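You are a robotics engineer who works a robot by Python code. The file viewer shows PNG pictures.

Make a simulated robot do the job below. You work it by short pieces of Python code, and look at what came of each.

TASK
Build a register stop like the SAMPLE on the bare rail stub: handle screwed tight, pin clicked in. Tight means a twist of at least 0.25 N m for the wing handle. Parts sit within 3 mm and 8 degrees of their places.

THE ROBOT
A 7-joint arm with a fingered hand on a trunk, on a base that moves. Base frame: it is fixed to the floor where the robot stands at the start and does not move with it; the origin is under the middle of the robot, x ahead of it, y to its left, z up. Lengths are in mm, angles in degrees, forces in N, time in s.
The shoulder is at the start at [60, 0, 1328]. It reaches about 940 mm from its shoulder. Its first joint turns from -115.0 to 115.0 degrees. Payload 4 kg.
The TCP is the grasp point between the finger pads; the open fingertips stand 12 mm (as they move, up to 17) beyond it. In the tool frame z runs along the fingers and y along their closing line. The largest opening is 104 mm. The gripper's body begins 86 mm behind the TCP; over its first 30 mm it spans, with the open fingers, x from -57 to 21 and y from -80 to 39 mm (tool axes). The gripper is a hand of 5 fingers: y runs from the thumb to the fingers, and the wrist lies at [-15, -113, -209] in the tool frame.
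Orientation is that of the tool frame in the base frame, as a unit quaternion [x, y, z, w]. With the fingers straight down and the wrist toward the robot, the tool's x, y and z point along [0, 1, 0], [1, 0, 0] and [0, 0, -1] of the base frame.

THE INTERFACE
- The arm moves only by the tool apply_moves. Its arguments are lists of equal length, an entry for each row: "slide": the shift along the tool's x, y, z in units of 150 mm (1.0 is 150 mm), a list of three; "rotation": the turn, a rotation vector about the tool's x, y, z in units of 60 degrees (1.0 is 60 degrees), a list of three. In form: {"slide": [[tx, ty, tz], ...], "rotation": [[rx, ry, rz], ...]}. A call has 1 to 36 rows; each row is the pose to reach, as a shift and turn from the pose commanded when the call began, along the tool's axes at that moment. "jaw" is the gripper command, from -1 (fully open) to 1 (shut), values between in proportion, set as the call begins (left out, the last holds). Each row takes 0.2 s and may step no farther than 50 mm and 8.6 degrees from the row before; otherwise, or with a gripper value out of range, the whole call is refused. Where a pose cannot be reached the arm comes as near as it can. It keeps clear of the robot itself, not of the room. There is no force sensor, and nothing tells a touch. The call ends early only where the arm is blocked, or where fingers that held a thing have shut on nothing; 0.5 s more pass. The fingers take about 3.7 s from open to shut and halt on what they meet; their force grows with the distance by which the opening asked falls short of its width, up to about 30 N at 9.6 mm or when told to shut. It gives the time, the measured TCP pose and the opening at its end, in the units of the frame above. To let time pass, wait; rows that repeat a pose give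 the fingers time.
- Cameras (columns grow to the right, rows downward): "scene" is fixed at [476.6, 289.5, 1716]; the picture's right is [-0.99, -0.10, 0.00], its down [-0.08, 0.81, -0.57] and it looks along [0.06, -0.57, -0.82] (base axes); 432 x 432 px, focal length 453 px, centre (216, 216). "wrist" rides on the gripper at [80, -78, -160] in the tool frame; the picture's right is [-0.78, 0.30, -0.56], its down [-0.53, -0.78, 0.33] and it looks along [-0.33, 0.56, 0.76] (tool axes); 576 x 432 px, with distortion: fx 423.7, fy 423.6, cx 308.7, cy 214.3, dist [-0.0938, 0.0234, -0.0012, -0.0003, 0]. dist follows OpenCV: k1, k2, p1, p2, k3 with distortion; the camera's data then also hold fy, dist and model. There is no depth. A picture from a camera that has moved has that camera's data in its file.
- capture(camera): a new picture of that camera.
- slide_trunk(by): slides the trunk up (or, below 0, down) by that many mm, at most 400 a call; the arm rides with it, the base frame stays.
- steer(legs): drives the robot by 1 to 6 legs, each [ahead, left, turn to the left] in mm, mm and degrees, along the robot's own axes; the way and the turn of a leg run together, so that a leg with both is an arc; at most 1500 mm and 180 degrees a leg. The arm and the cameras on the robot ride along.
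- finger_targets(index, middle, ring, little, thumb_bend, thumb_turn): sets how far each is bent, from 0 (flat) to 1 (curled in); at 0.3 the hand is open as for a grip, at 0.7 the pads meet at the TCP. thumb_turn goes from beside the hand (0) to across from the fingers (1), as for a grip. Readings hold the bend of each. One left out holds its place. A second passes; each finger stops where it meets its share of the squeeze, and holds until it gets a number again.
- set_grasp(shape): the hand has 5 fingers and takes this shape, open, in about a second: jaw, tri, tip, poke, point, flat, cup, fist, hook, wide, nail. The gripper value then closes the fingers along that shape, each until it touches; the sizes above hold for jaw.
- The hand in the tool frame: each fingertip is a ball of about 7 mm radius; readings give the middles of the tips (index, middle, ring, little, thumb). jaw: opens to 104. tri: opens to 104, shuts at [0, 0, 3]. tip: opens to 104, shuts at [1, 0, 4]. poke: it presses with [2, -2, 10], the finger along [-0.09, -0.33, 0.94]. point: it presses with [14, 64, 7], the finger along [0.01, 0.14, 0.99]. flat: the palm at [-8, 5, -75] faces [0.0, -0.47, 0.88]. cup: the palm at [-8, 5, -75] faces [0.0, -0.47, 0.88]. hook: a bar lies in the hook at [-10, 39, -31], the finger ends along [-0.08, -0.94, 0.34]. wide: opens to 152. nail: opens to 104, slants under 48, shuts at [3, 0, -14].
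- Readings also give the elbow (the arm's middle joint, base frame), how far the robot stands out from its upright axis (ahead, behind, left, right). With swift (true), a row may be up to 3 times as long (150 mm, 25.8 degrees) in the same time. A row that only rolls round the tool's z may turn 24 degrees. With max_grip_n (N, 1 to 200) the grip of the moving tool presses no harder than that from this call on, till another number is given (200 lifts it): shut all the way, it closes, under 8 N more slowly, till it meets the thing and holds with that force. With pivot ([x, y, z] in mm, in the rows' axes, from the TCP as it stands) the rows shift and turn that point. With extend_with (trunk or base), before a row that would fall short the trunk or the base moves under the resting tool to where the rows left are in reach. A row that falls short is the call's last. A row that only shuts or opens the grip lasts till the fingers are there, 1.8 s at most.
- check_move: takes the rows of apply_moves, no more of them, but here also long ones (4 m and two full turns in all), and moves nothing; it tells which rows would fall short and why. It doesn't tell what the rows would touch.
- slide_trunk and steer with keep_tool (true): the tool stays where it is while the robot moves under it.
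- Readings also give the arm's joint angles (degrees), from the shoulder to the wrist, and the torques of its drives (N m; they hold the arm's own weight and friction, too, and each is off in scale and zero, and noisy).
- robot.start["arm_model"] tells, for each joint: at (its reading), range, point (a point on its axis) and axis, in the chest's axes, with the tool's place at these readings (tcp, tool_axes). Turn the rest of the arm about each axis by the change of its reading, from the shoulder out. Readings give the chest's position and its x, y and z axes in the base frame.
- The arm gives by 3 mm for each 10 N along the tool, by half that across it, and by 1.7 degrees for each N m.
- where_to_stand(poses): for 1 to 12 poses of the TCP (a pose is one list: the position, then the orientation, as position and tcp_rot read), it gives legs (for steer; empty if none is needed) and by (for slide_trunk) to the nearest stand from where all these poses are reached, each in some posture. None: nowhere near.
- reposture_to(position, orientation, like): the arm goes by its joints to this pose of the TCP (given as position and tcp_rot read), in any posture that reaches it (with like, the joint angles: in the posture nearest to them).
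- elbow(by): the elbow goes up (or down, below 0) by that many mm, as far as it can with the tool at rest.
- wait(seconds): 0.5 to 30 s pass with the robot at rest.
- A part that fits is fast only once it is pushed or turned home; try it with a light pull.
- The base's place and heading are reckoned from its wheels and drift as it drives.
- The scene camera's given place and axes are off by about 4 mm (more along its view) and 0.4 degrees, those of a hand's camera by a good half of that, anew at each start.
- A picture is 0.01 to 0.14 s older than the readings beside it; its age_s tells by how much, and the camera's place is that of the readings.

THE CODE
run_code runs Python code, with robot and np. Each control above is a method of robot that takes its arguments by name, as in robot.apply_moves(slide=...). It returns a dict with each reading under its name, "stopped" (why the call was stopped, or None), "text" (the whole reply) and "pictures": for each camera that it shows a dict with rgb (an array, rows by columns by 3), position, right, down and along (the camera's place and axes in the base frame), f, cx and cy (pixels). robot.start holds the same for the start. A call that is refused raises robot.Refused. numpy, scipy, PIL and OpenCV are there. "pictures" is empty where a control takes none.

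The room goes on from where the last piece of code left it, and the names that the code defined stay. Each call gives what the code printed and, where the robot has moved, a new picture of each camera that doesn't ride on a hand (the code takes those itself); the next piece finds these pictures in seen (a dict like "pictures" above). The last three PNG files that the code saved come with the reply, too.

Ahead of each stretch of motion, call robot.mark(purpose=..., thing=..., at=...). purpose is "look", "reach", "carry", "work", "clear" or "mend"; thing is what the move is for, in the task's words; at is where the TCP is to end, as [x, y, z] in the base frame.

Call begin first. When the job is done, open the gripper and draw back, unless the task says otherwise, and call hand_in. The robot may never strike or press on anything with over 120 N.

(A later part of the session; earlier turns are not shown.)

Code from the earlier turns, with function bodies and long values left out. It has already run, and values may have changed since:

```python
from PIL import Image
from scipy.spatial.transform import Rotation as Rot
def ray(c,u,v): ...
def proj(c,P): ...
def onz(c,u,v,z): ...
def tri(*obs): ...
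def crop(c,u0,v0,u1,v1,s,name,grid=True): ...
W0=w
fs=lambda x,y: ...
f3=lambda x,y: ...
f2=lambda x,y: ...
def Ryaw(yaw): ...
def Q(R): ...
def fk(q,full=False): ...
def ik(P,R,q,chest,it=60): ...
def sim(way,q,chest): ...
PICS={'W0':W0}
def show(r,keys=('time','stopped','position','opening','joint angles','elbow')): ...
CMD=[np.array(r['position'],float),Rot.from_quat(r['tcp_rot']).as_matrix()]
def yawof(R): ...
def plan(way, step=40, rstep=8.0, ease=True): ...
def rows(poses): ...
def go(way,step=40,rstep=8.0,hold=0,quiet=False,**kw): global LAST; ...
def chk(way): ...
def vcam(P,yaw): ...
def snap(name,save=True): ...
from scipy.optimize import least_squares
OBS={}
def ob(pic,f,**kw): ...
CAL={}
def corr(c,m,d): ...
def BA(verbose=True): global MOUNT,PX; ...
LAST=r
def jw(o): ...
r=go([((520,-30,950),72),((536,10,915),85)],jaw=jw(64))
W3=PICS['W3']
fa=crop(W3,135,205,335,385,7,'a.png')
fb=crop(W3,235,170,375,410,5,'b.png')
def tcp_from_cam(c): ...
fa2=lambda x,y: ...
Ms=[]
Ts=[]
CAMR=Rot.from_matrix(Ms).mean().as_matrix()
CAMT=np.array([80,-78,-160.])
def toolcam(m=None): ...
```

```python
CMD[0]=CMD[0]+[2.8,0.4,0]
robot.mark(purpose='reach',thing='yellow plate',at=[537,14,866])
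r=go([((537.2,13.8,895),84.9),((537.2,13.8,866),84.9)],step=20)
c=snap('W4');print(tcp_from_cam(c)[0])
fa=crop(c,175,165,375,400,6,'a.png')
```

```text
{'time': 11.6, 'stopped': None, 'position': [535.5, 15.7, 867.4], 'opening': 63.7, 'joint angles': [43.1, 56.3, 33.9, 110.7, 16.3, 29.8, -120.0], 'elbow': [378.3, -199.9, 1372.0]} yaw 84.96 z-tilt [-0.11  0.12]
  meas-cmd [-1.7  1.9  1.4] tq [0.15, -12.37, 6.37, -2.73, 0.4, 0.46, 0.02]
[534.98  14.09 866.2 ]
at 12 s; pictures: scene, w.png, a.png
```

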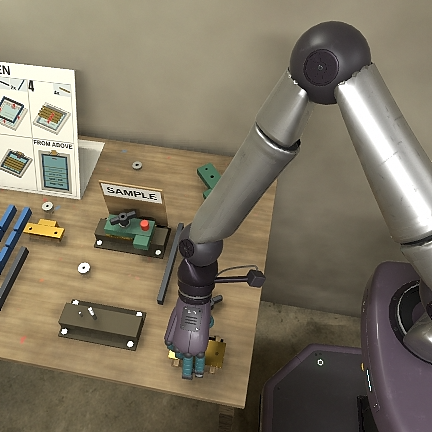

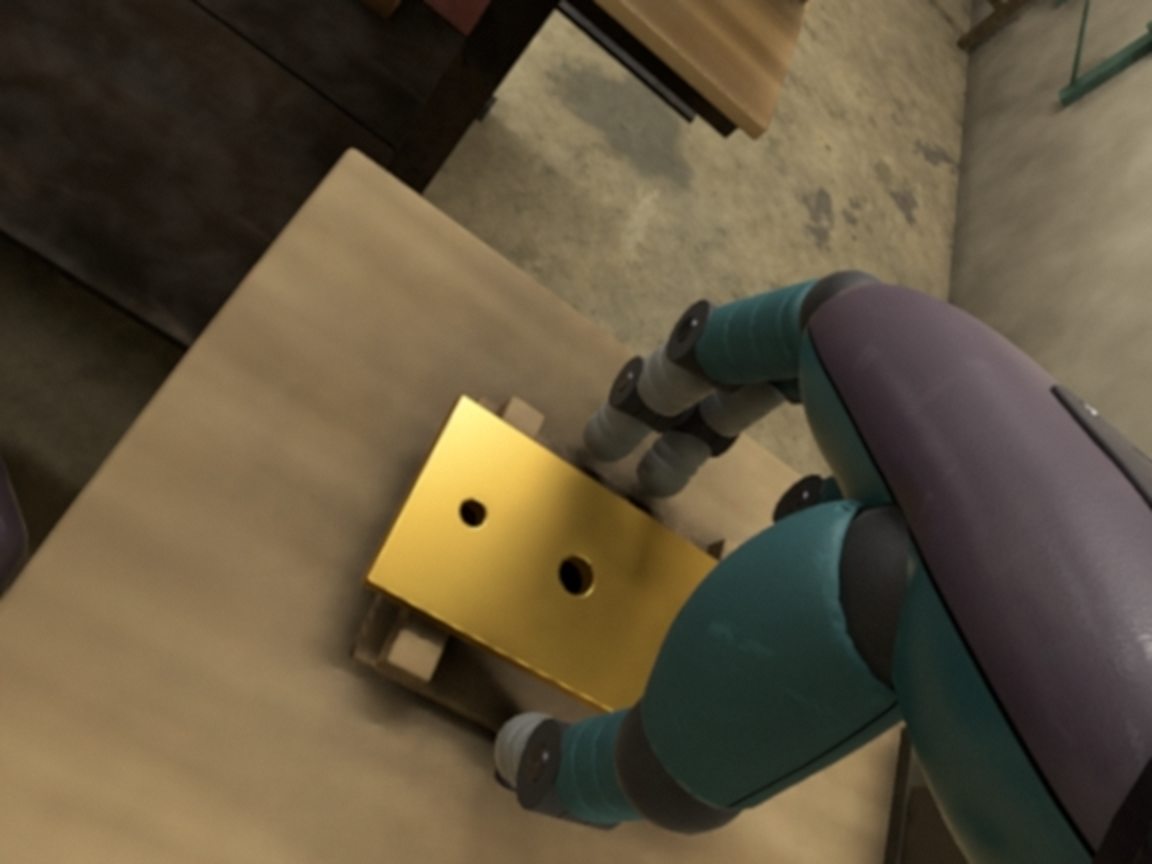

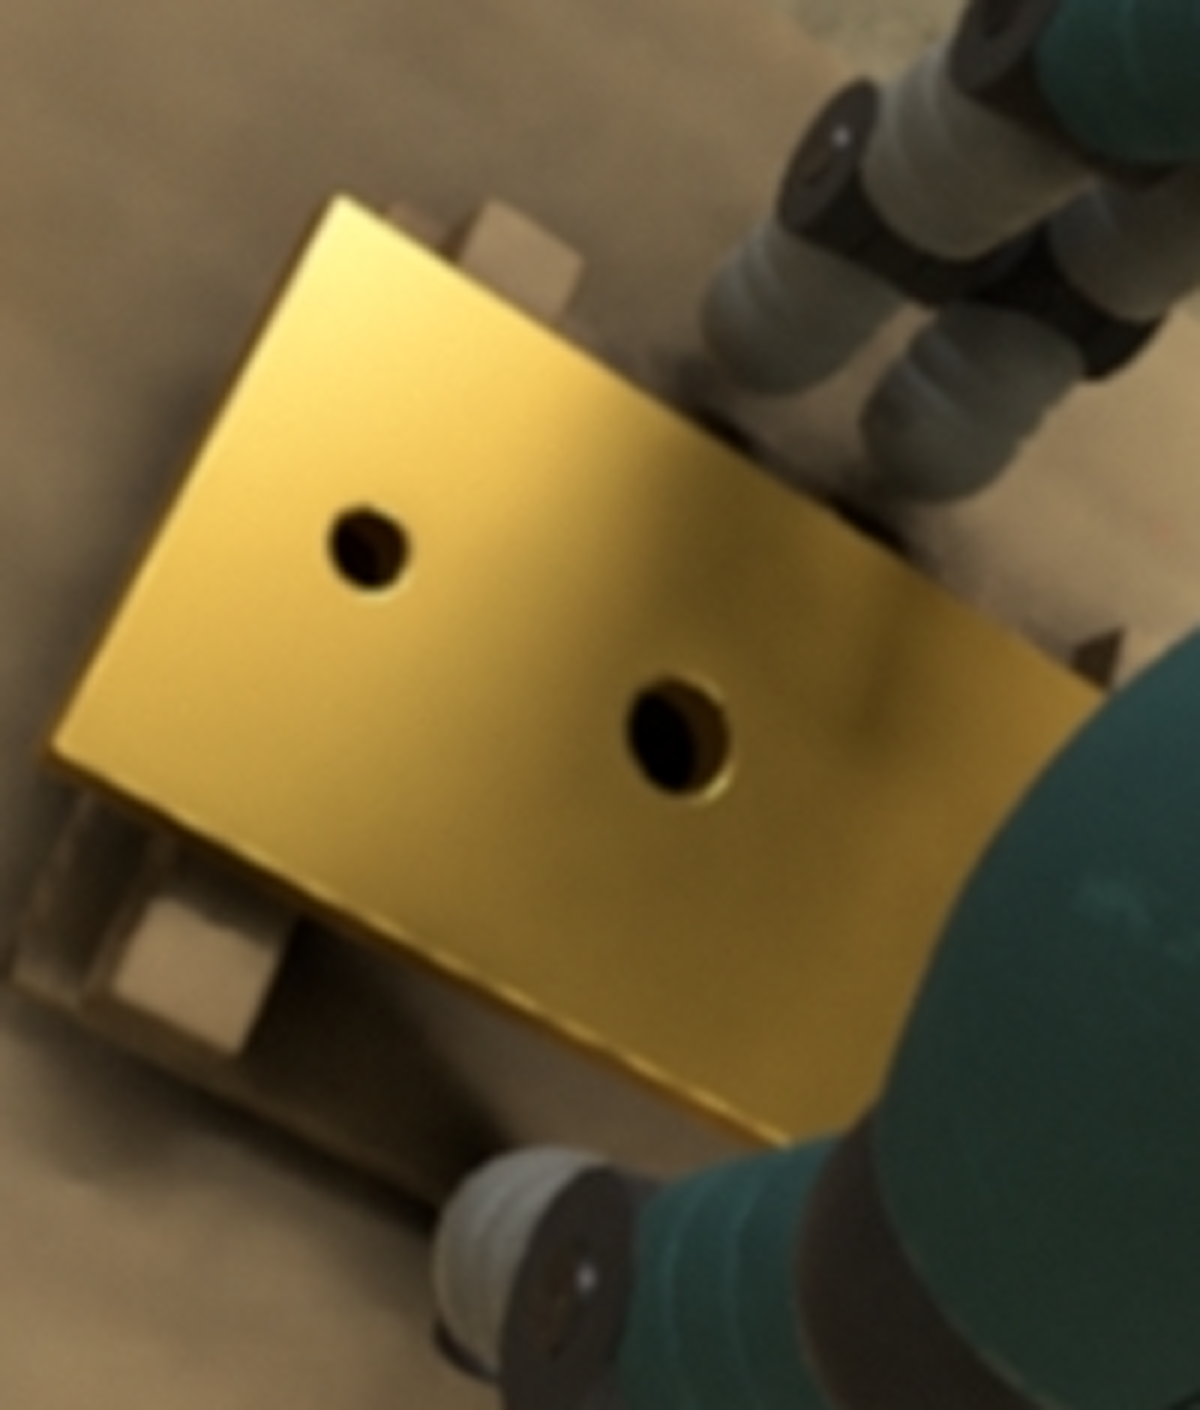

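```python
ob('W4',fa,p3=(339,191),p2=(50,745),pb=(680,736),ps=(369,548),k1=(110,988),k2=(238,1055),k3=(494,198),k4=(1123,628))
ob('W4',f2,tc=(352,147))
FT=[(np.array(PICS['W3']['last']['fingertips'][0]),(303.6,217.6)),(np.array(PICS['W3']['last']['fingertips'][1]),(330.6,235.6))]
LEVEL=[['p1','p2','p3','p4','pb','ps'],['b1','b2','b3','b4','sb3'],['r1','r2','r3','r4'],['blue','red2','red3','red4','tc'],['gb','gm','gs'],['k1','k2','k3','k4']]
def BA(verbose=True,only=None):
    pics=sorted({p for p,_ in OBS});names=sorted({k for _,k in OBS if sum((p,k) in OBS for p in pics)>1})
    X0=np.array([PX[k] if k in PX else tri(*[(PICS[p],*OBS[p,k]) for p in pics if (p,k) in OBS])[0] for k in names])
    def un(x): return x[:6],x[6:6+6*len(pics)].reshape(-1,6),x[6+6*len(pics):].reshape(-1,3)
    IDX={p:[i for i,k in enumerate(names) if (p,k) in OBS] for p in pics}
    UV={p:np.array([OBS[p,names[i]] for i in IDX[p]]) for p in pics}
    LV=[[names.index(k) for k in L if k in names] for L in LEVEL]
    cache={}
    def res(x,det=False):
        m,D,X=un(x);out=[m/np.r_[1.6,1.6,2.2,.2,.2,.2]];dd={}
        out.append((proj(toolcam(m),[a for a,b in FT])-np.array([b for a,b in FT])).ravel()/2)
        for L in LV:
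            if L: out.append((X[L,2]-X[L,2].mean())/.3)
        for p,d in zip(pics,D):
            sg=np.r_[5,5,5,.5,.5,.5] if p[0]=='S' else np.r_[3,3,1.3,.12,.12,.3] if p=='W0' else np.r_[1.3,1.3,1.3,.1,.1,.1]
            out.append(d/sg);key=(p,m.tobytes(),d.tobytes())
            if key not in cache: cache[key]=corr(PICS[p],m*(p[0]!='S'),d)
            cc=cache[key];CAL[p]=cc;idx=IDX[p]
            if not idx: continue
            e=proj(cc,X[idx])-UV[p];out.append(e.ravel()/.4)
            if det:
                for i,ee in zip(idx,e): dd[p,names[i]]=ee
        return dd if det else np.concatenate(out)
    s=least_squares(res,np.r_[np.zeros(6+6*len(pics)),X0.ravel()],loss='soft_l1',f_scale=2,x_scale='jac')
    m,D,X=un(s.x);dd=res(s.x,True)
    MOUNT[:]=m;PX.update(zip(names,X))
    sd=np.sqrt(np.diag(np.linalg.inv(s.jac.T@s.jac)))
    if verbose:
        print('mount',m,'sd',sd[:6])
        for p,d in zip(pics,D):
            if only is None or p in only:print(p,d)
        for k,x,e in zip(names,X,un(sd)[2]):
            if only is None or k in only:print(k,x,e)
        print('big',{k:v.round(1).tolist() for k,v in dd.items() if np.linalg.norm(v)>0.9})
def toolpose(p):
    c=CAL[p] if isinstance(p,str) else p;t=toolcam();R=np.stack([c['right'],c['down'],c['along']],1)@np.stack([t['right'],t['down'],t['along']],1).T
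    return c['position']-R@t['position'],R
BA(only=['W2','W3','W4','pb','ps','p1','p2','p3','p4','stud','dow','r2','tc','k1'])
P,R=toolpose('W4');print(P,yawof(R))
for k in ['pb','ps','p1','p2','p3','p4']:print(k,R.T@(PX[k]-P))
```

```text
mount [ 0.93 -0.6  -1.29 -0.09 -0.02 -0.11] sd [0.78 0.79 1.7  0.15 0.13 0.14]
W2 [ 0.53  0.43  0.62 -0.02  0.05 -0.05]
W3 [ 0.   -1.68 -0.54 -0.05  0.02  0.01]
W4 [-0.28  0.21  0.37  0.03 -0.04  0.01]
dow [772.06 -27.01 894.55] [2.77 1.64 2.5 ]
k1 [496.72 -17.12 859.43] [1.42 1.18 2.68]
p1 [587.66 -14.35 866.91] [1.84 1.34 2.54]
p2 [485.1   -5.74 866.75] [1.35 1.2  2.54]
p3 [489.26  41.72 866.9 ] [1.37 1.44 2.53]
p4 [592.18  32.22 866.94] [1.86 1.52 2.54]
pb [528.95  14.32 866.82] [1.55 1.33 2.54]
ps [501.01  16.82 866.86] [1.42 1.32 2.54]
r2 [653.29 -38.46 879.67] [2.15 1.37 2.5 ]
stud [744.27 -25.   923.93] [2.6  1.58 2.36]
tc [441.61 101.43 849.55] [1.25 1.73 2.61]
big {}
[534.8   14.41 866.67] 84.9227100147922
pb [ 5.82 -0.61 -0.14]
ps [33.88 -0.58 -0.11]
p1 [-55.19 -23.96  -0.4 ]
p2 [ 47.72 -24.47  -0.03]
p3 [47.78 23.18 -0.08]
p4 [-55.57  22.82  -0.33]
at 12 s; pictures: none, as the robot has not moved
```

```python
r=go([((539.7,13.2,865.7),84.9)],jaw=1,max_grip_n=20,hold=4)
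print(r['fingertips'],r['bend'])
c=snap('W5');fa=crop(c,175,165,375,400,6,'a.png')
if 40<r['opening']<50:
    robot.mark(purpose='carry',thing='yellow plate',at=[735,-24,884])
    r=go([((539.7,13.2,900),84.9)],step=15)
    print(r['fingertips'],r['bend'])
    c=snap('W6');fa=crop(c,175,165,375,400,6,'b.png')
```

```text
{'time': 13.3, 'stopped': None, 'position': [536.9, 14.0, 866.5], 'opening': 40.5, 'joint angles': [43.0, 56.4, 33.7, 110.3, 16.2, 30.0, -119.9], 'elbow': [379.2, -198.6, 1370.6]} yaw 84.96 z-tilt [-0.11  0.01]
  meas-cmd [-2.8  0.8  0.8] tq [-0.16, -12.61, 6.05, -2.76, 0.39, 0.52, 0.07]
[[9.1, 27.2, 4.1], [-7.8, 27.2, 4.0], [-25.1, -6.7, -60.0], [-35.3, -7.4, -66.5], [0.5, -30.5, 2.6]] [0.55, 0.55, 0.98, 0.99, 0.55, 1.0]
{'time': 14.6, 'stopped': None, 'position': [536.1, 15.6, 900.6], 'opening': 39.2, 'joint angles': [43.5, 50.5, 34.7, 111.9, 18.2, 33.5, -118.7], 'elbow': [362.6, -185.3, 1402.1]} yaw 84.96 z-tilt [-0.11  0.01]
  meas-cmd [-3.6  2.4  0.6] tq [-0.26, -12.3, 6.45, -4.26, 0.52, 0.68, 0.08]
[[9.1, 27.2, 4.1], [-7.8, 27.2, 4.0], [-25.0, -3.4, -65.5], [-36.7, -6.1, -69.5], [0.5, -30.5, 2.6]] [0.55, 0.55, 1.0, 1.0, 0.55, 1.0]
at 15 s; pictures: scene, a.png, w.png, b.png
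```

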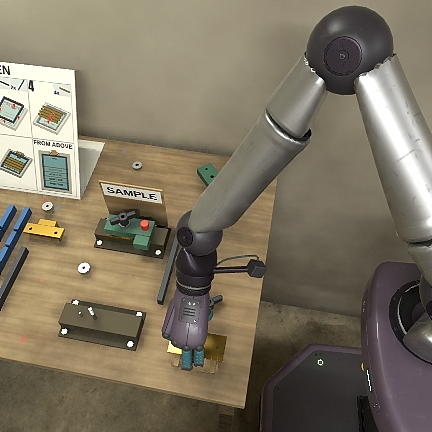

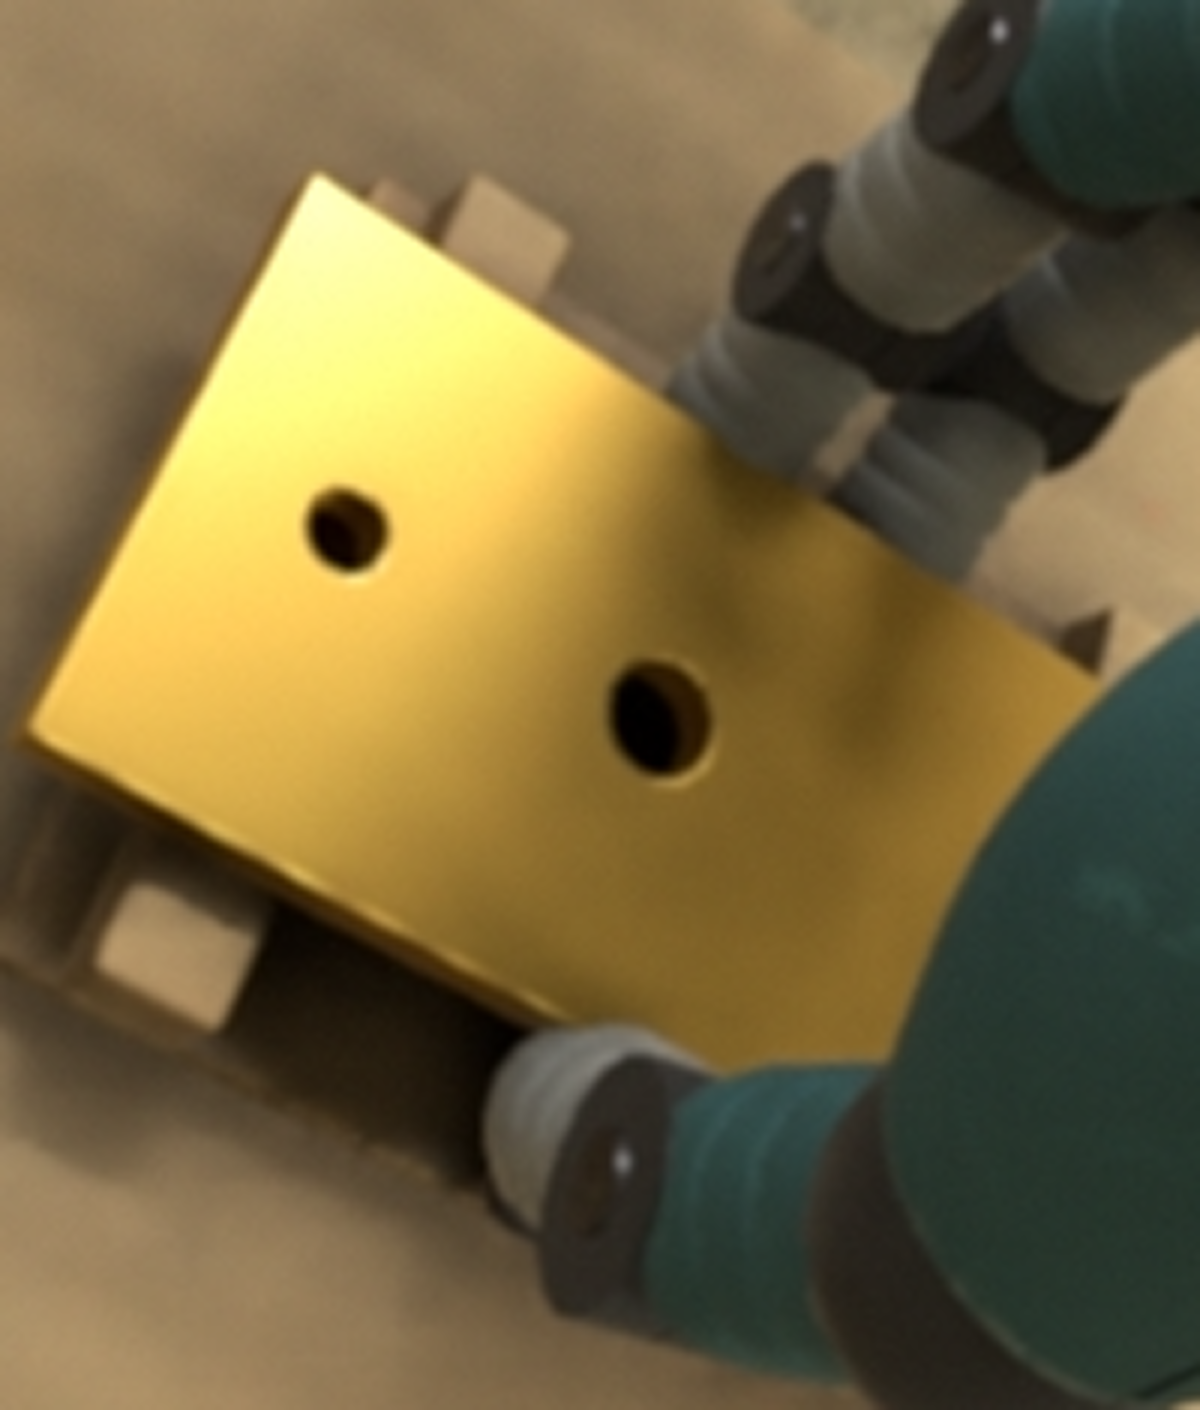

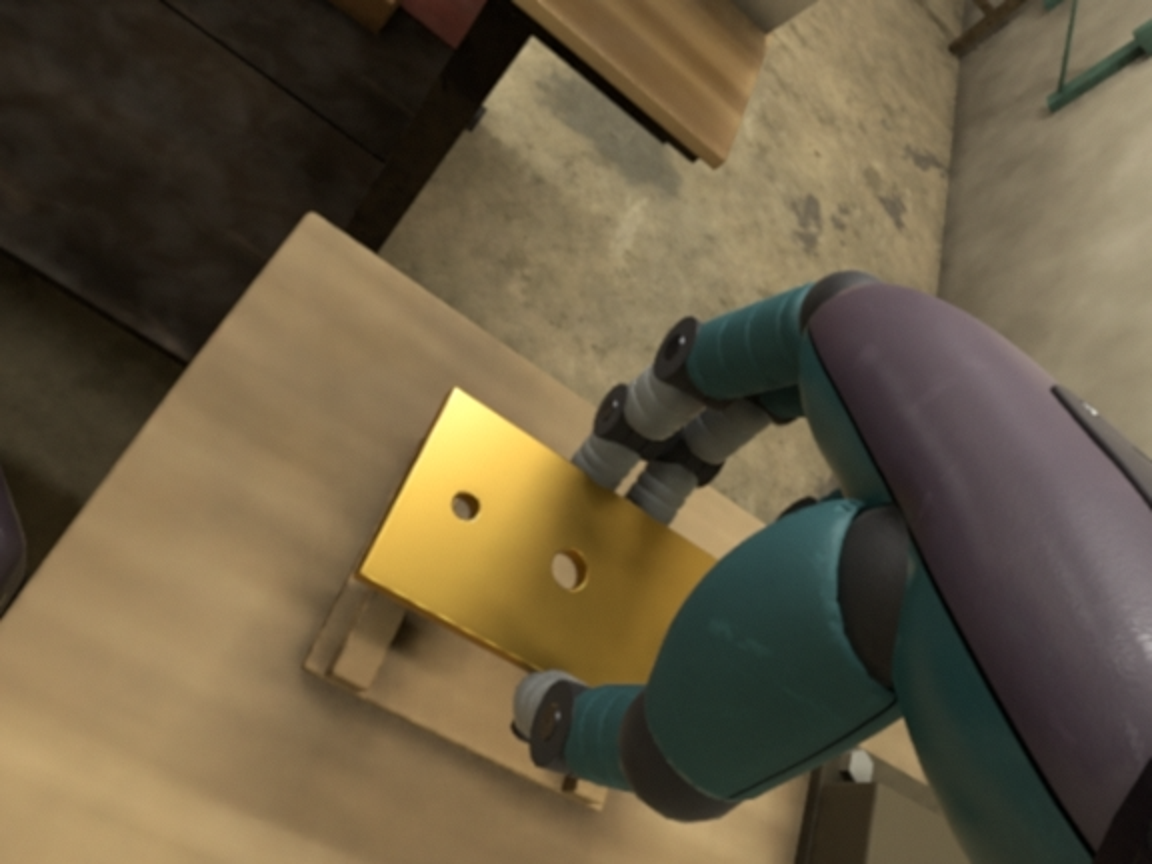

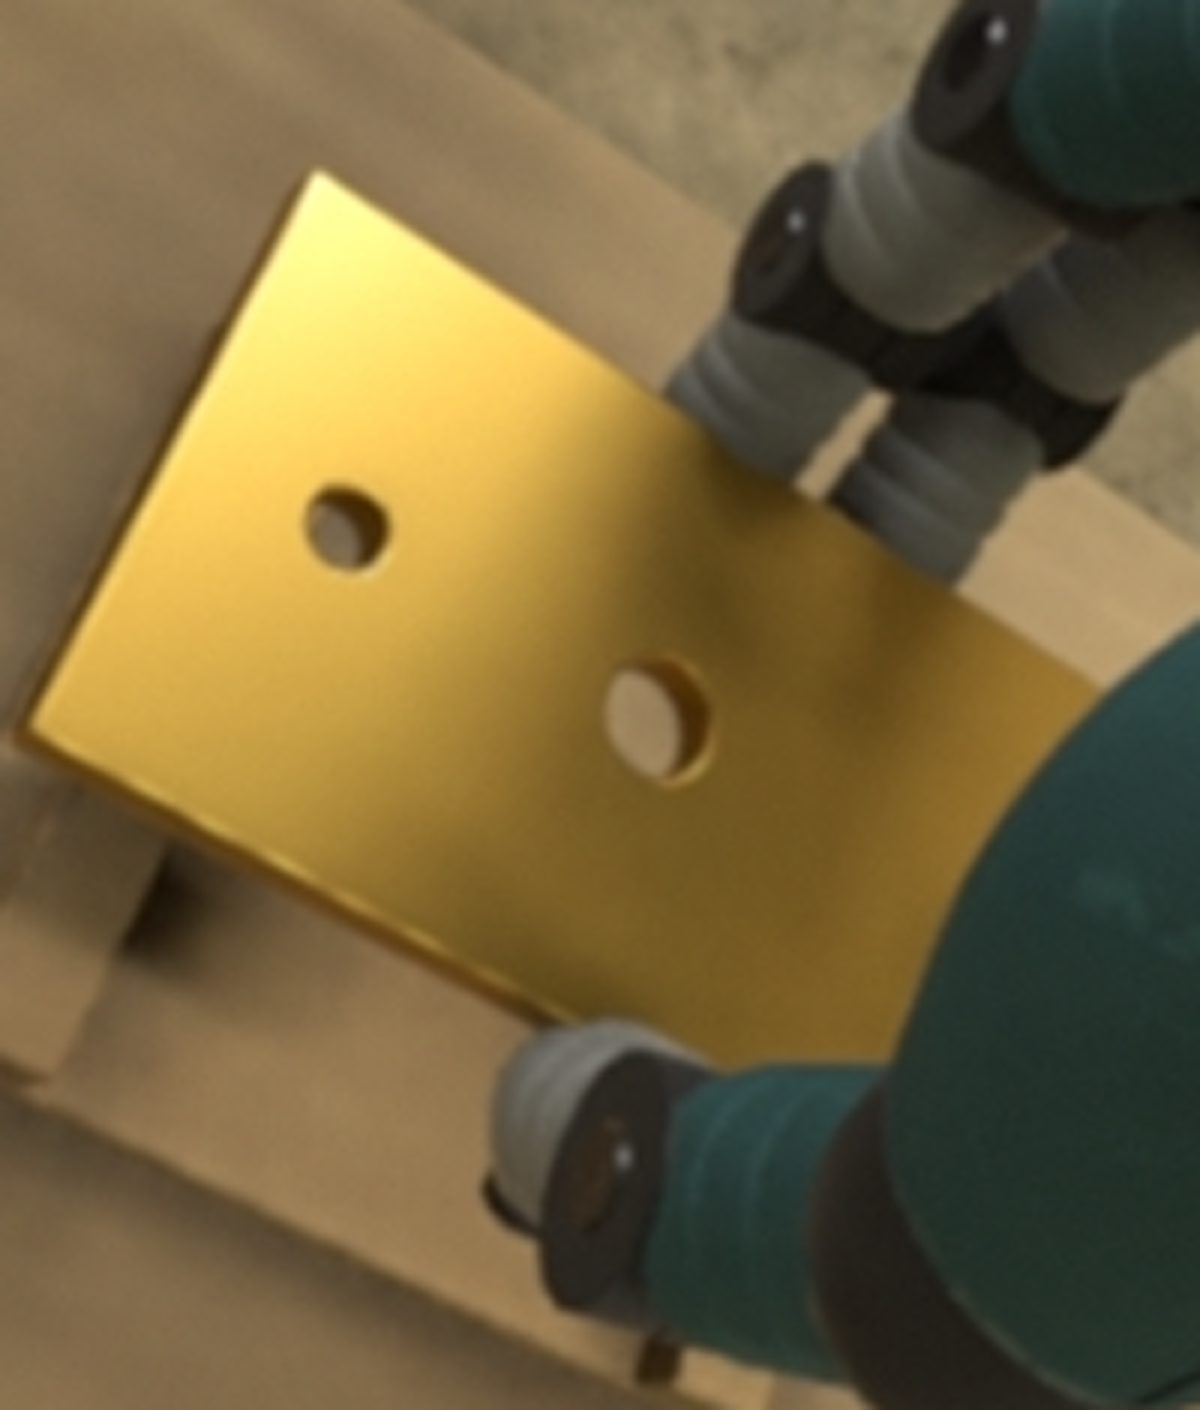

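```python
CMD[0]=CMD[0]+[-2,0.6,0]
r=go([((560,8,940),60),((620,-8,950),-15)],rstep=14) if False else None
chk([((560,8,940),60),((620,-8,950),-15),((680,-20,945),-95),((735,-24,884),-95)])
r=go([((560,8,940),60),((620,-8,950),-15)])
c=snap('W7');Image.fromarray(c['rgb']).resize((1152,864),Image.BICUBIC).save('a.png')
r=go([((682,-20,945),-95)])
c=snap('W8')
```

```text
8 every row is in reach
fingertips at the last pose, as now bent (base frame): [[741.0, -52.0, 880.0], [724.0, -50.0, 880.0], [710.0, -18.0, 950.0], [698.0, -15.0, 954.0], [737.0, 6.0, 881.0]]
{'time': 18.0, 'stopped': None, 'position': [617.4, -7.3, 950.1], 'opening': 38.7, 'joint angles': [43.3, 46.8, 53.5, 122.4, 64.1, -41.2, -71.0], 'elbow': [354.1, -178.0, 1416.9]} yaw -15.11 z-tilt [-0.18 -0.14]
  meas-cmd [-2.6  0.7  0.1] tq [-0.84, -11.52, 6.7, -6.2, -0.31, -0.14, 0.06]
{'time': 20.8, 'stopped': None, 'position': [681.9, -18.4, 945.1], 'opening': 38.8, 'joint angles': [19.5, 61.5, 48.3, 85.0, 104.6, -86.7, -34.9], 'elbow': [456.8, -105.6, 1346.5]} yaw -94.81 z-tilt [-0.24 -0.22]
  meas-cmd [-0.1  1.6  0.1] tq [-0.54, -14.85, 6.53, -6.85, -0.28, -0.56, 0.08]
at 21 s; pictures: scene, a.png, w.png
```

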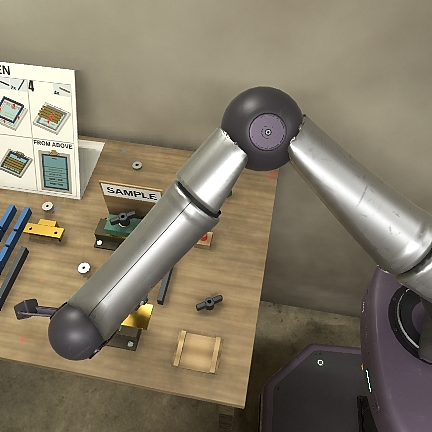

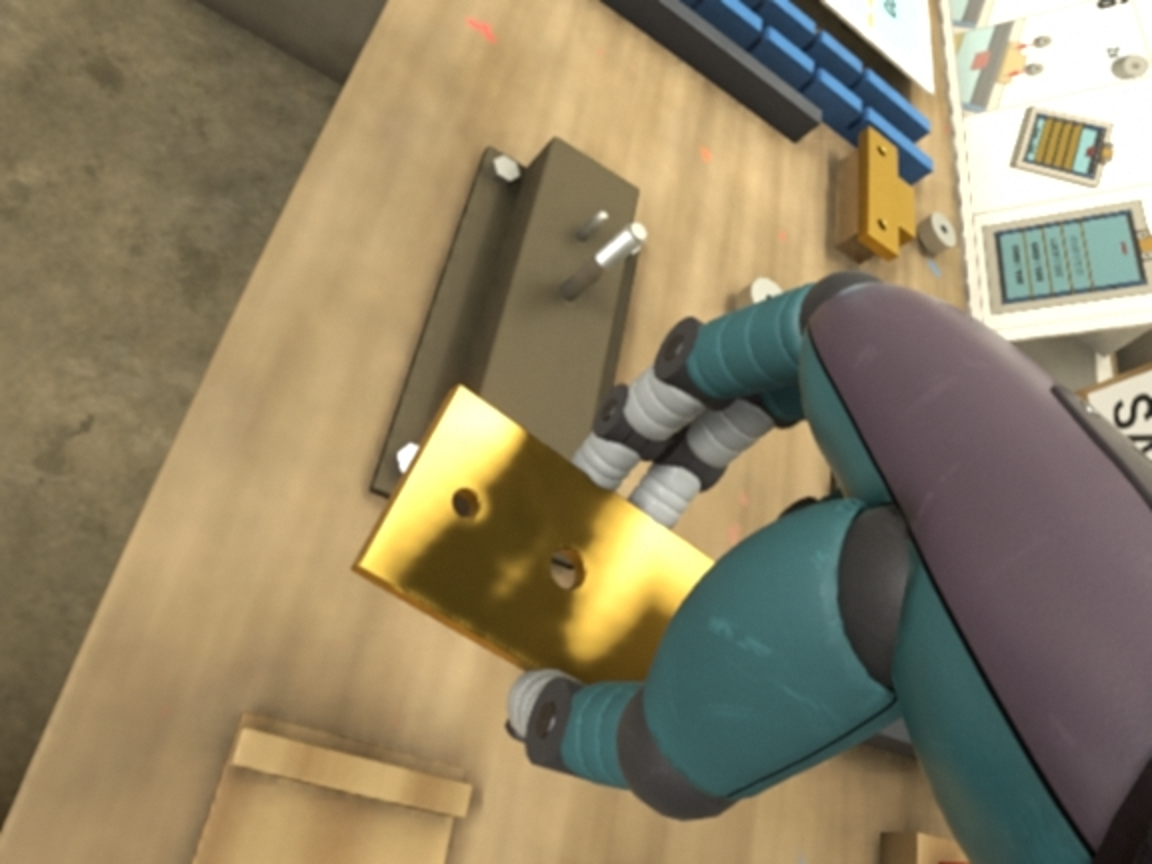

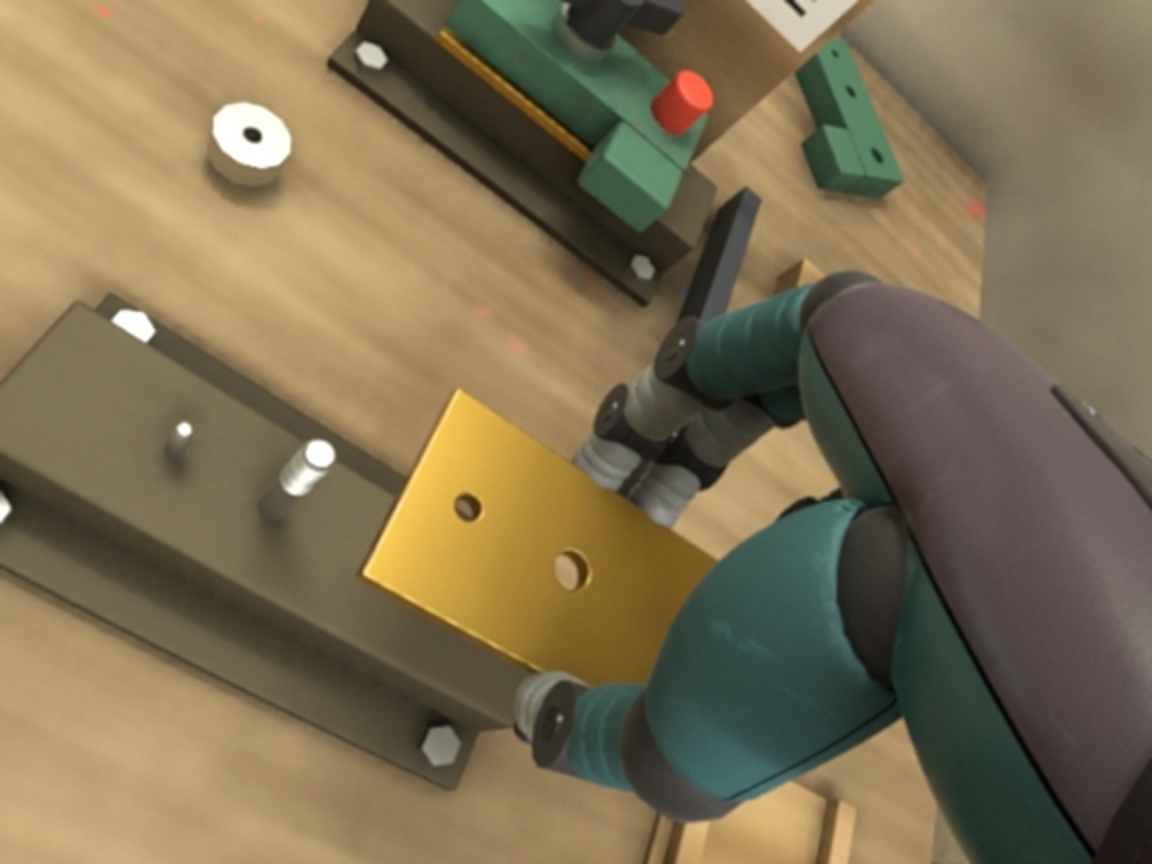

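```python
W7=PICS['W7'];W8=PICS['W8']
fa=crop(W7,225,55,345,165,11,'a.png')
fb=crop(W8,25,135,315,315,5,'b.png')
fc=crop(W8,155,0,465,165,5,'c.png')
print(LAST['fingertips'],W7['last']['fingertips'])
```

```text
[[9.1, 27.2, 4.1], [-9.0, 28.0, 4.4], [-25.0, -3.4, -65.5], [-36.7, -6.1, -69.5], [0.0, -29.9, 3.1]] [[9.1, 27.2, 4.1], [-9.0, 28.0, 4.4], [-25.0, -3.4, -65.5], [-36.7, -6.1, -69.5], [1.5, -30.3, 3.6]]
at 21 s; pictures: a.png, b.png, c.png
```

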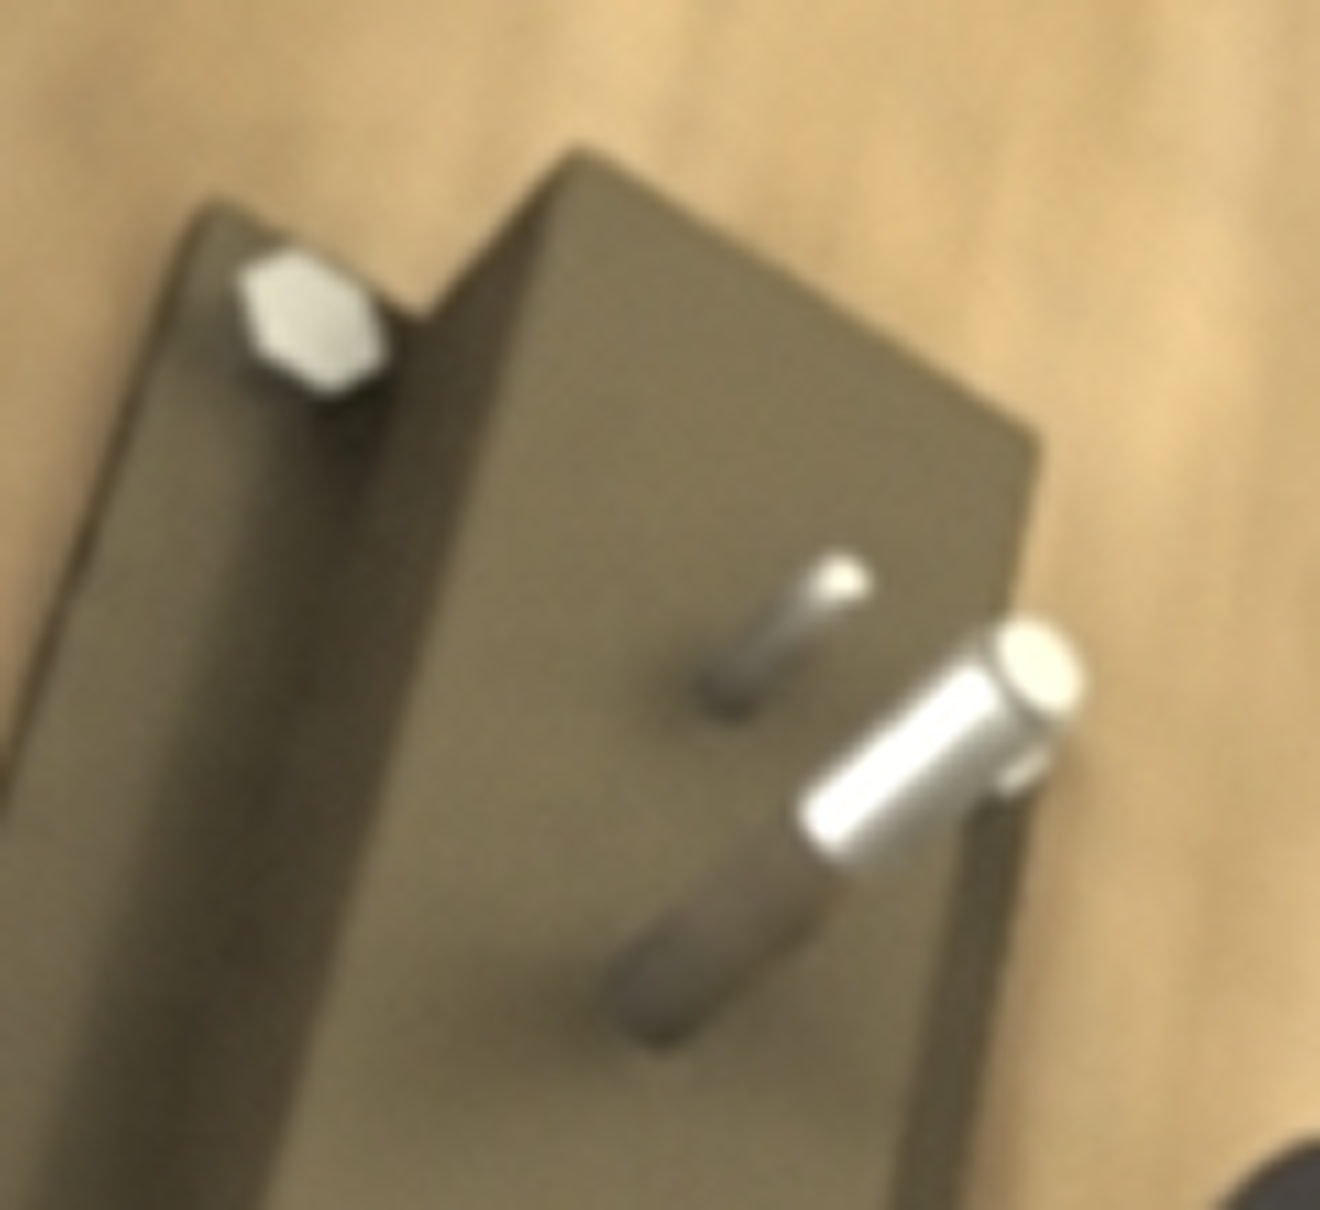

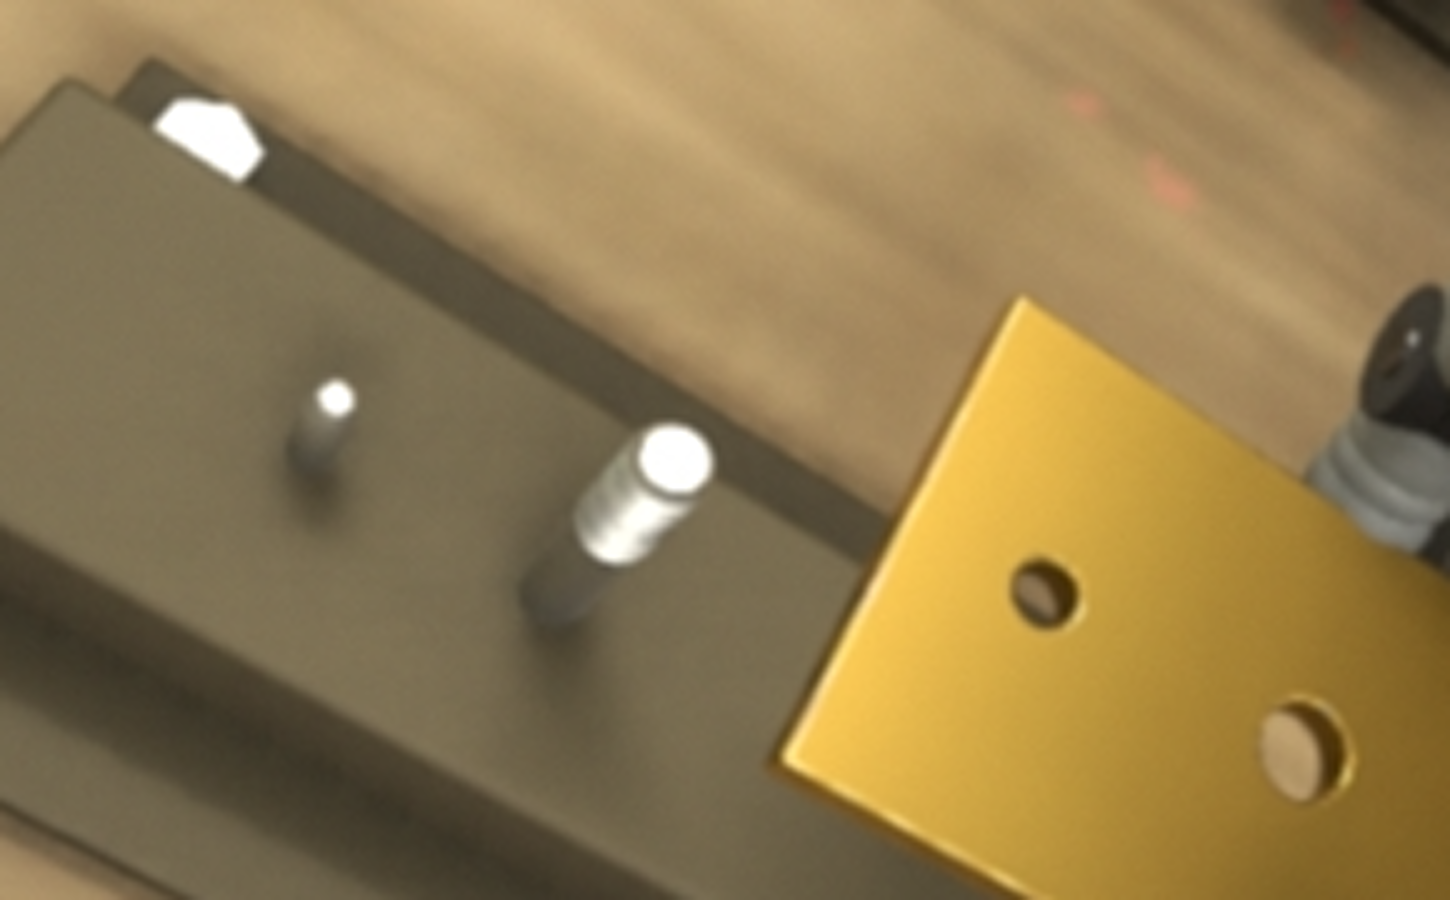

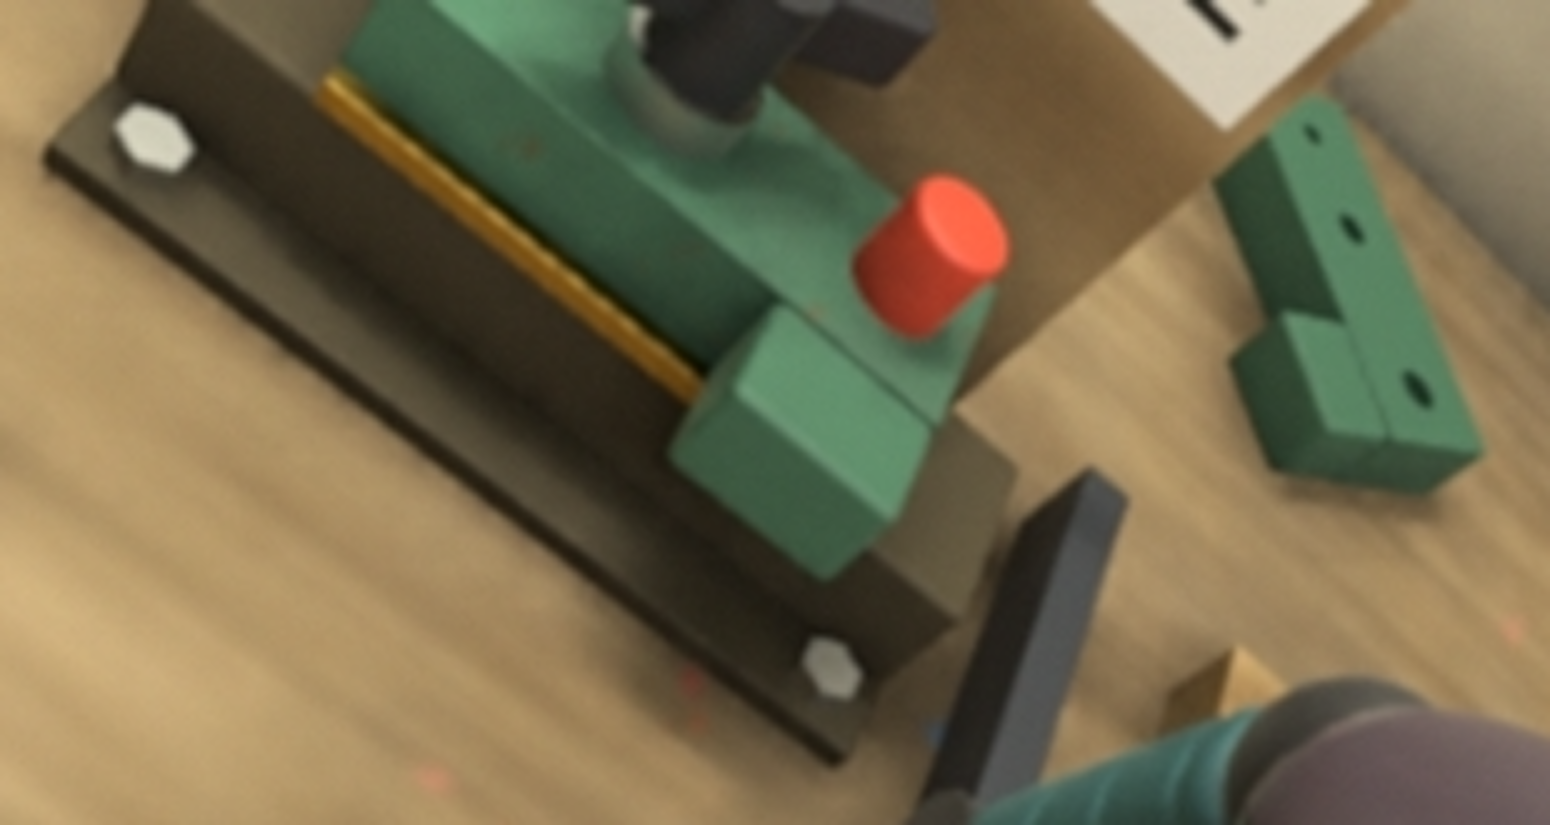

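```python
ob('W7',fa,stud=(1039,667),dow=(843,578),b4=(313,322),r4=(577,142),r1=(1044,436),f4=(212,196))
ob('W7',f2,red3=(706,154),red2=(482,30),nut2=(943,230))
ob('W8',fb,stud=(675,458),dow=(336,397),r1=(67,75),f1=(150,57))
ob('W8',fc,sb4=(154,138),sb3=(832,668),spin=(964,226),gs=(1312,133),gm=(1351,229),gb=(1417,389))
ob('W8',f2,b3=(441,745),red3=(104,12),nut1=(252,134.5))
ob('S0',fs,nut1=(322,707),nut2=(103,336),sb4=(415,554),r4=(170,1035))
LEVEL[1].append('sb4')
for k in [('S0','stud'),('S0','dow')]: OBS.pop(k)
BA(only=['W2','W3','W4','W7','W8','pb','ps','p1','p2','p3','p4','stud','dow','r1','r2','r3','r4','tc','gs','gm','gb','spin','wash'])
P,R=toolpose('W8');print(P,yawof(R))
for k in ['stud','dow']:print(k,R.T@(PX[k]-P))
print(np.linalg.norm((PX['stud']-PX['dow'])[:2]),np.linalg.norm(PX['pb']-PX['ps']))
def frame2(a,b):
    x=(b-a)*[1,1,0];x/=np.linalg.norm(x);z=np.array([0,0,-1.]);return np.stack([x,np.cross(z,x),z],1)
F=frame2(PX['pb'],PX['ps']);PLM={k:F.T@(PX[k]-PX['pb'])*[1,1,0] for k in ['pb','ps','p1','p2','p3','p4']};print(PLM)
def pnp(model,uv,x0,sg=(50,50,1,1,1,20)):
    t=toolcam();x0=np.array(x0,float)
    def res(x):
        Rm=Rot.from_rotvec(np.radians(x[3:])).as_matrix()
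        return np.r_[(proj(t,[Rm@model[k]+x[:3] for k in uv])-np.array(list(uv.values()))).ravel()/.3,(x-x0)/np.array(sg)]
    s=least_squares(res,x0);return s.x,(s.fun[:-6]*.3).round(1)
print(pnp(PLM,dict(pb=fb(1304,749),ps=fb(1045,594),p3=fb(1022,292),p2=fb(779,762)),[8,0,0,0,0,0]))
for n,a,b,z in [('stud top',(638,458),(713,458),PX['stud'][2]),('thread',(576,520),(657,540),PX['stud'][2]-20),('hole',(1275,700),(1330,797),P[2])]:
    print(n,np.linalg.norm(onz(CAL['W8'],*fb(*a),z)-onz(CAL['W8'],*fb(*b),z)))
```

```text
mount [ 0.25 -0.14 -1.14 -0.06  0.25 -0.15] sd [0.72 0.68 1.24 0.12 0.11 0.13]
W2 [ 0.46  0.53  0.94 -0.01  0.08 -0.12]
W3 [ 0.31 -2.25 -0.41 -0.05  0.02  0.  ]
W4 [ 0.27 -0.27  0.44  0.04 -0.02 -0.02]
W7 [-0.07  0.67 -0.47 -0.01 -0.05 -0.1 ]
W8 [-0.92  0.07 -0.68  0.04  0.16  0.27]
dow [774.58 -27.49 894.39] [1.08 0.92 1.47]
gb [ 531.19 -380.67  869.12] [1.19 1.15 1.68]
gm [ 558.27 -417.73  869.12] [1.27 1.25 1.69]
gs [ 574.76 -440.41  869.11] [1.34 1.38 1.7 ]
p1 [589.17 -14.85 866.33] [0.93 0.81 1.53]
p2 [486.12  -6.22 866.17] [0.79 0.76 1.53]
p3 [490.35  41.37 866.33] [0.82 0.88 1.52]
p4 [593.72  31.82 866.37] [0.96 0.88 1.52]
pb [530.16  13.91 866.24] [0.83 0.79 1.53]
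ps [502.1   16.41 866.28] [0.8  0.81 1.53]
r1 [813.61 -51.79 878.54] [1.19 1.   1.51]
r2 [655.42 -38.99 878.81] [1.02 0.83 1.52]
r3 [660.04   3.87 878.76] [1.05 0.87 1.52]
r4 [816.46  -9.8  878.76] [1.35 1.05 1.54]
spin [ 682.83 -230.3   921.18] [1.02 1.04 1.48]
stud [746.66 -25.25 923.82] [1.   0.88 1.39]
tc [442.77 100.39 850.12] [0.91 1.15 1.63]
wash [ 752.3  -446.05  857.86] [1.92 1.59 2.  ]
big {('S0', 'r1'): [-1.1, -0.1], ('S0', 'red3'): [0.4, -1.6], ('W7', 'red3'): [3.0, 1.1], ('W8', 'red3'): [-86.0, 20.6]}
[681.54 -17.94 944.85] -94.55384712795875
stud [65.62  2.08 20.64]
dow [93.81  2.05 49.89]
28.01180917622542 28.16306742244462
{'pb': array([0., 0., 0.]), 'ps': array([28.16,  0.  , -0.  ]), 'p1': array([-61.34, -23.41,  -0.  ]), 'p2': array([ 42.08, -23.96,   0.  ]), 'p3': array([42.08, 23.83, -0.  ]), 'p4': array([-61.72,  23.48,  -0.  ])}
(array([ 6.83, -0.  ,  0.18, -1.23,  0.93, -0.74]), array([ 0.1,  0.1,  0.1, -0. , -0.2,  0.1, -0. , -0.1]))
stud top 6.771439996602894
thread 7.928068937183464
hole 10.082085932095731
at 21 s; pictures: none, as the robot has not moved
```

```python
OBS.pop(('W8','red3'))
BA(only=['W2','W3','W4','W7','W8','pb','ps','stud','dow','r1','r2','r3','r4','tc','gs','gm','gb','spin','wash'])
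F=frame2(PX['pb'],PX['ps']);PLM={k:F.T@(PX[k]-PX['pb'])*[1,1,0] for k in ['pb','ps','p1','p2','p3','p4']};print(PLM)
x,e=pnp(PLM,dict(pb=fb(1304,749),ps=fb(1045,594),p3=fb(1022,292),p2=fb(779,762)),[8,0,0,0,0,0]);print(x,e)
P,R=toolpose('W8');print(P,yawof(R),CMD[0])
for k in ['stud','dow']:print(k,R.T@(PX[k]-P))
P4,R4=toolpose('W4');print(R4.T@(PX['pb']-P4))
d=PX['dow']-PX['stud'];print(np.degrees(np.arctan2(d[1],d[0])));d=PX['r1']-PX['r2'];print(np.degrees(np.arctan2(d[1],d[0])))
```

```text
mount [ 0.75  0.39 -0.79  0.05  0.11 -0.04] sd [0.71 0.67 1.24 0.11 0.1  0.12]
W2 [ 0.57  0.33  0.96 -0.03  0.06 -0.09]
W3 [ 0.57 -2.13 -0.17 -0.04  0.01  0.  ]
W4 [ 0.34 -0.04  0.55  0.03 -0.05 -0.  ]
W7 [-0.35  0.57 -0.06 -0.   -0.06 -0.  ]
W8 [-0.75  0.22 -0.68 -0.02  0.05  0.07]
dow [774.82 -27.52 894.49] [1.06 0.91 1.45]
gb [ 530.53 -380.17  868.79] [1.12 1.12 1.63]
gm [ 557.47 -417.2   868.85] [1.2  1.22 1.63]
gs [ 573.91 -439.88  868.88] [1.27 1.34 1.64]
pb [530.63  14.32 865.78] [0.81 0.79 1.52]
ps [502.55  16.85 865.81] [0.79 0.8  1.52]
r1 [813.96 -52.   878.51] [1.16 0.98 1.49]
r2 [655.81 -38.76 878.64] [1.   0.82 1.51]
r3 [660.55   4.19 878.6 ] [1.02 0.86 1.5 ]
r4 [817.29  -9.63 878.59] [1.32 1.03 1.52]
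spin [ 682.34 -230.17  921.16] [0.98 1.03 1.46]
stud [746.79 -25.21 923.88] [0.99 0.87 1.38]
tc [442.95 102.02 848.57] [0.9  1.1  1.57]
wash [ 752.24 -445.89  856.77] [1.87 1.56 1.96]
big {}
{'pb': array([0., 0., 0.]), 'ps': array([28.19,  0.  , -0.  ]), 'p1': array([-61.43, -23.39,  -0.  ]), 'p2': array([ 42.1 , -24.03,   0.  ]), 'p3': array([42.16, 23.9 , -0.  ]), 'p4': array([-61.85,  23.66,  -0.  ])}
[ 6.53  0.15  0.65 -1.13  0.97 -0.66] [ 0.1  0.1  0.2 -0.  -0.2  0.  -0.1 -0.1]
[681.77 -17.63 944.76] -94.75735630876372 [682. -20. 945.]
stud [65.5   2.1  20.61]
dow [93.75  2.01 49.89]
[ 4.83 -0.24  1.09]
-4.726030876847551
-4.7860877931306005
at 21 s; pictures: none, as the robot has not moved
```

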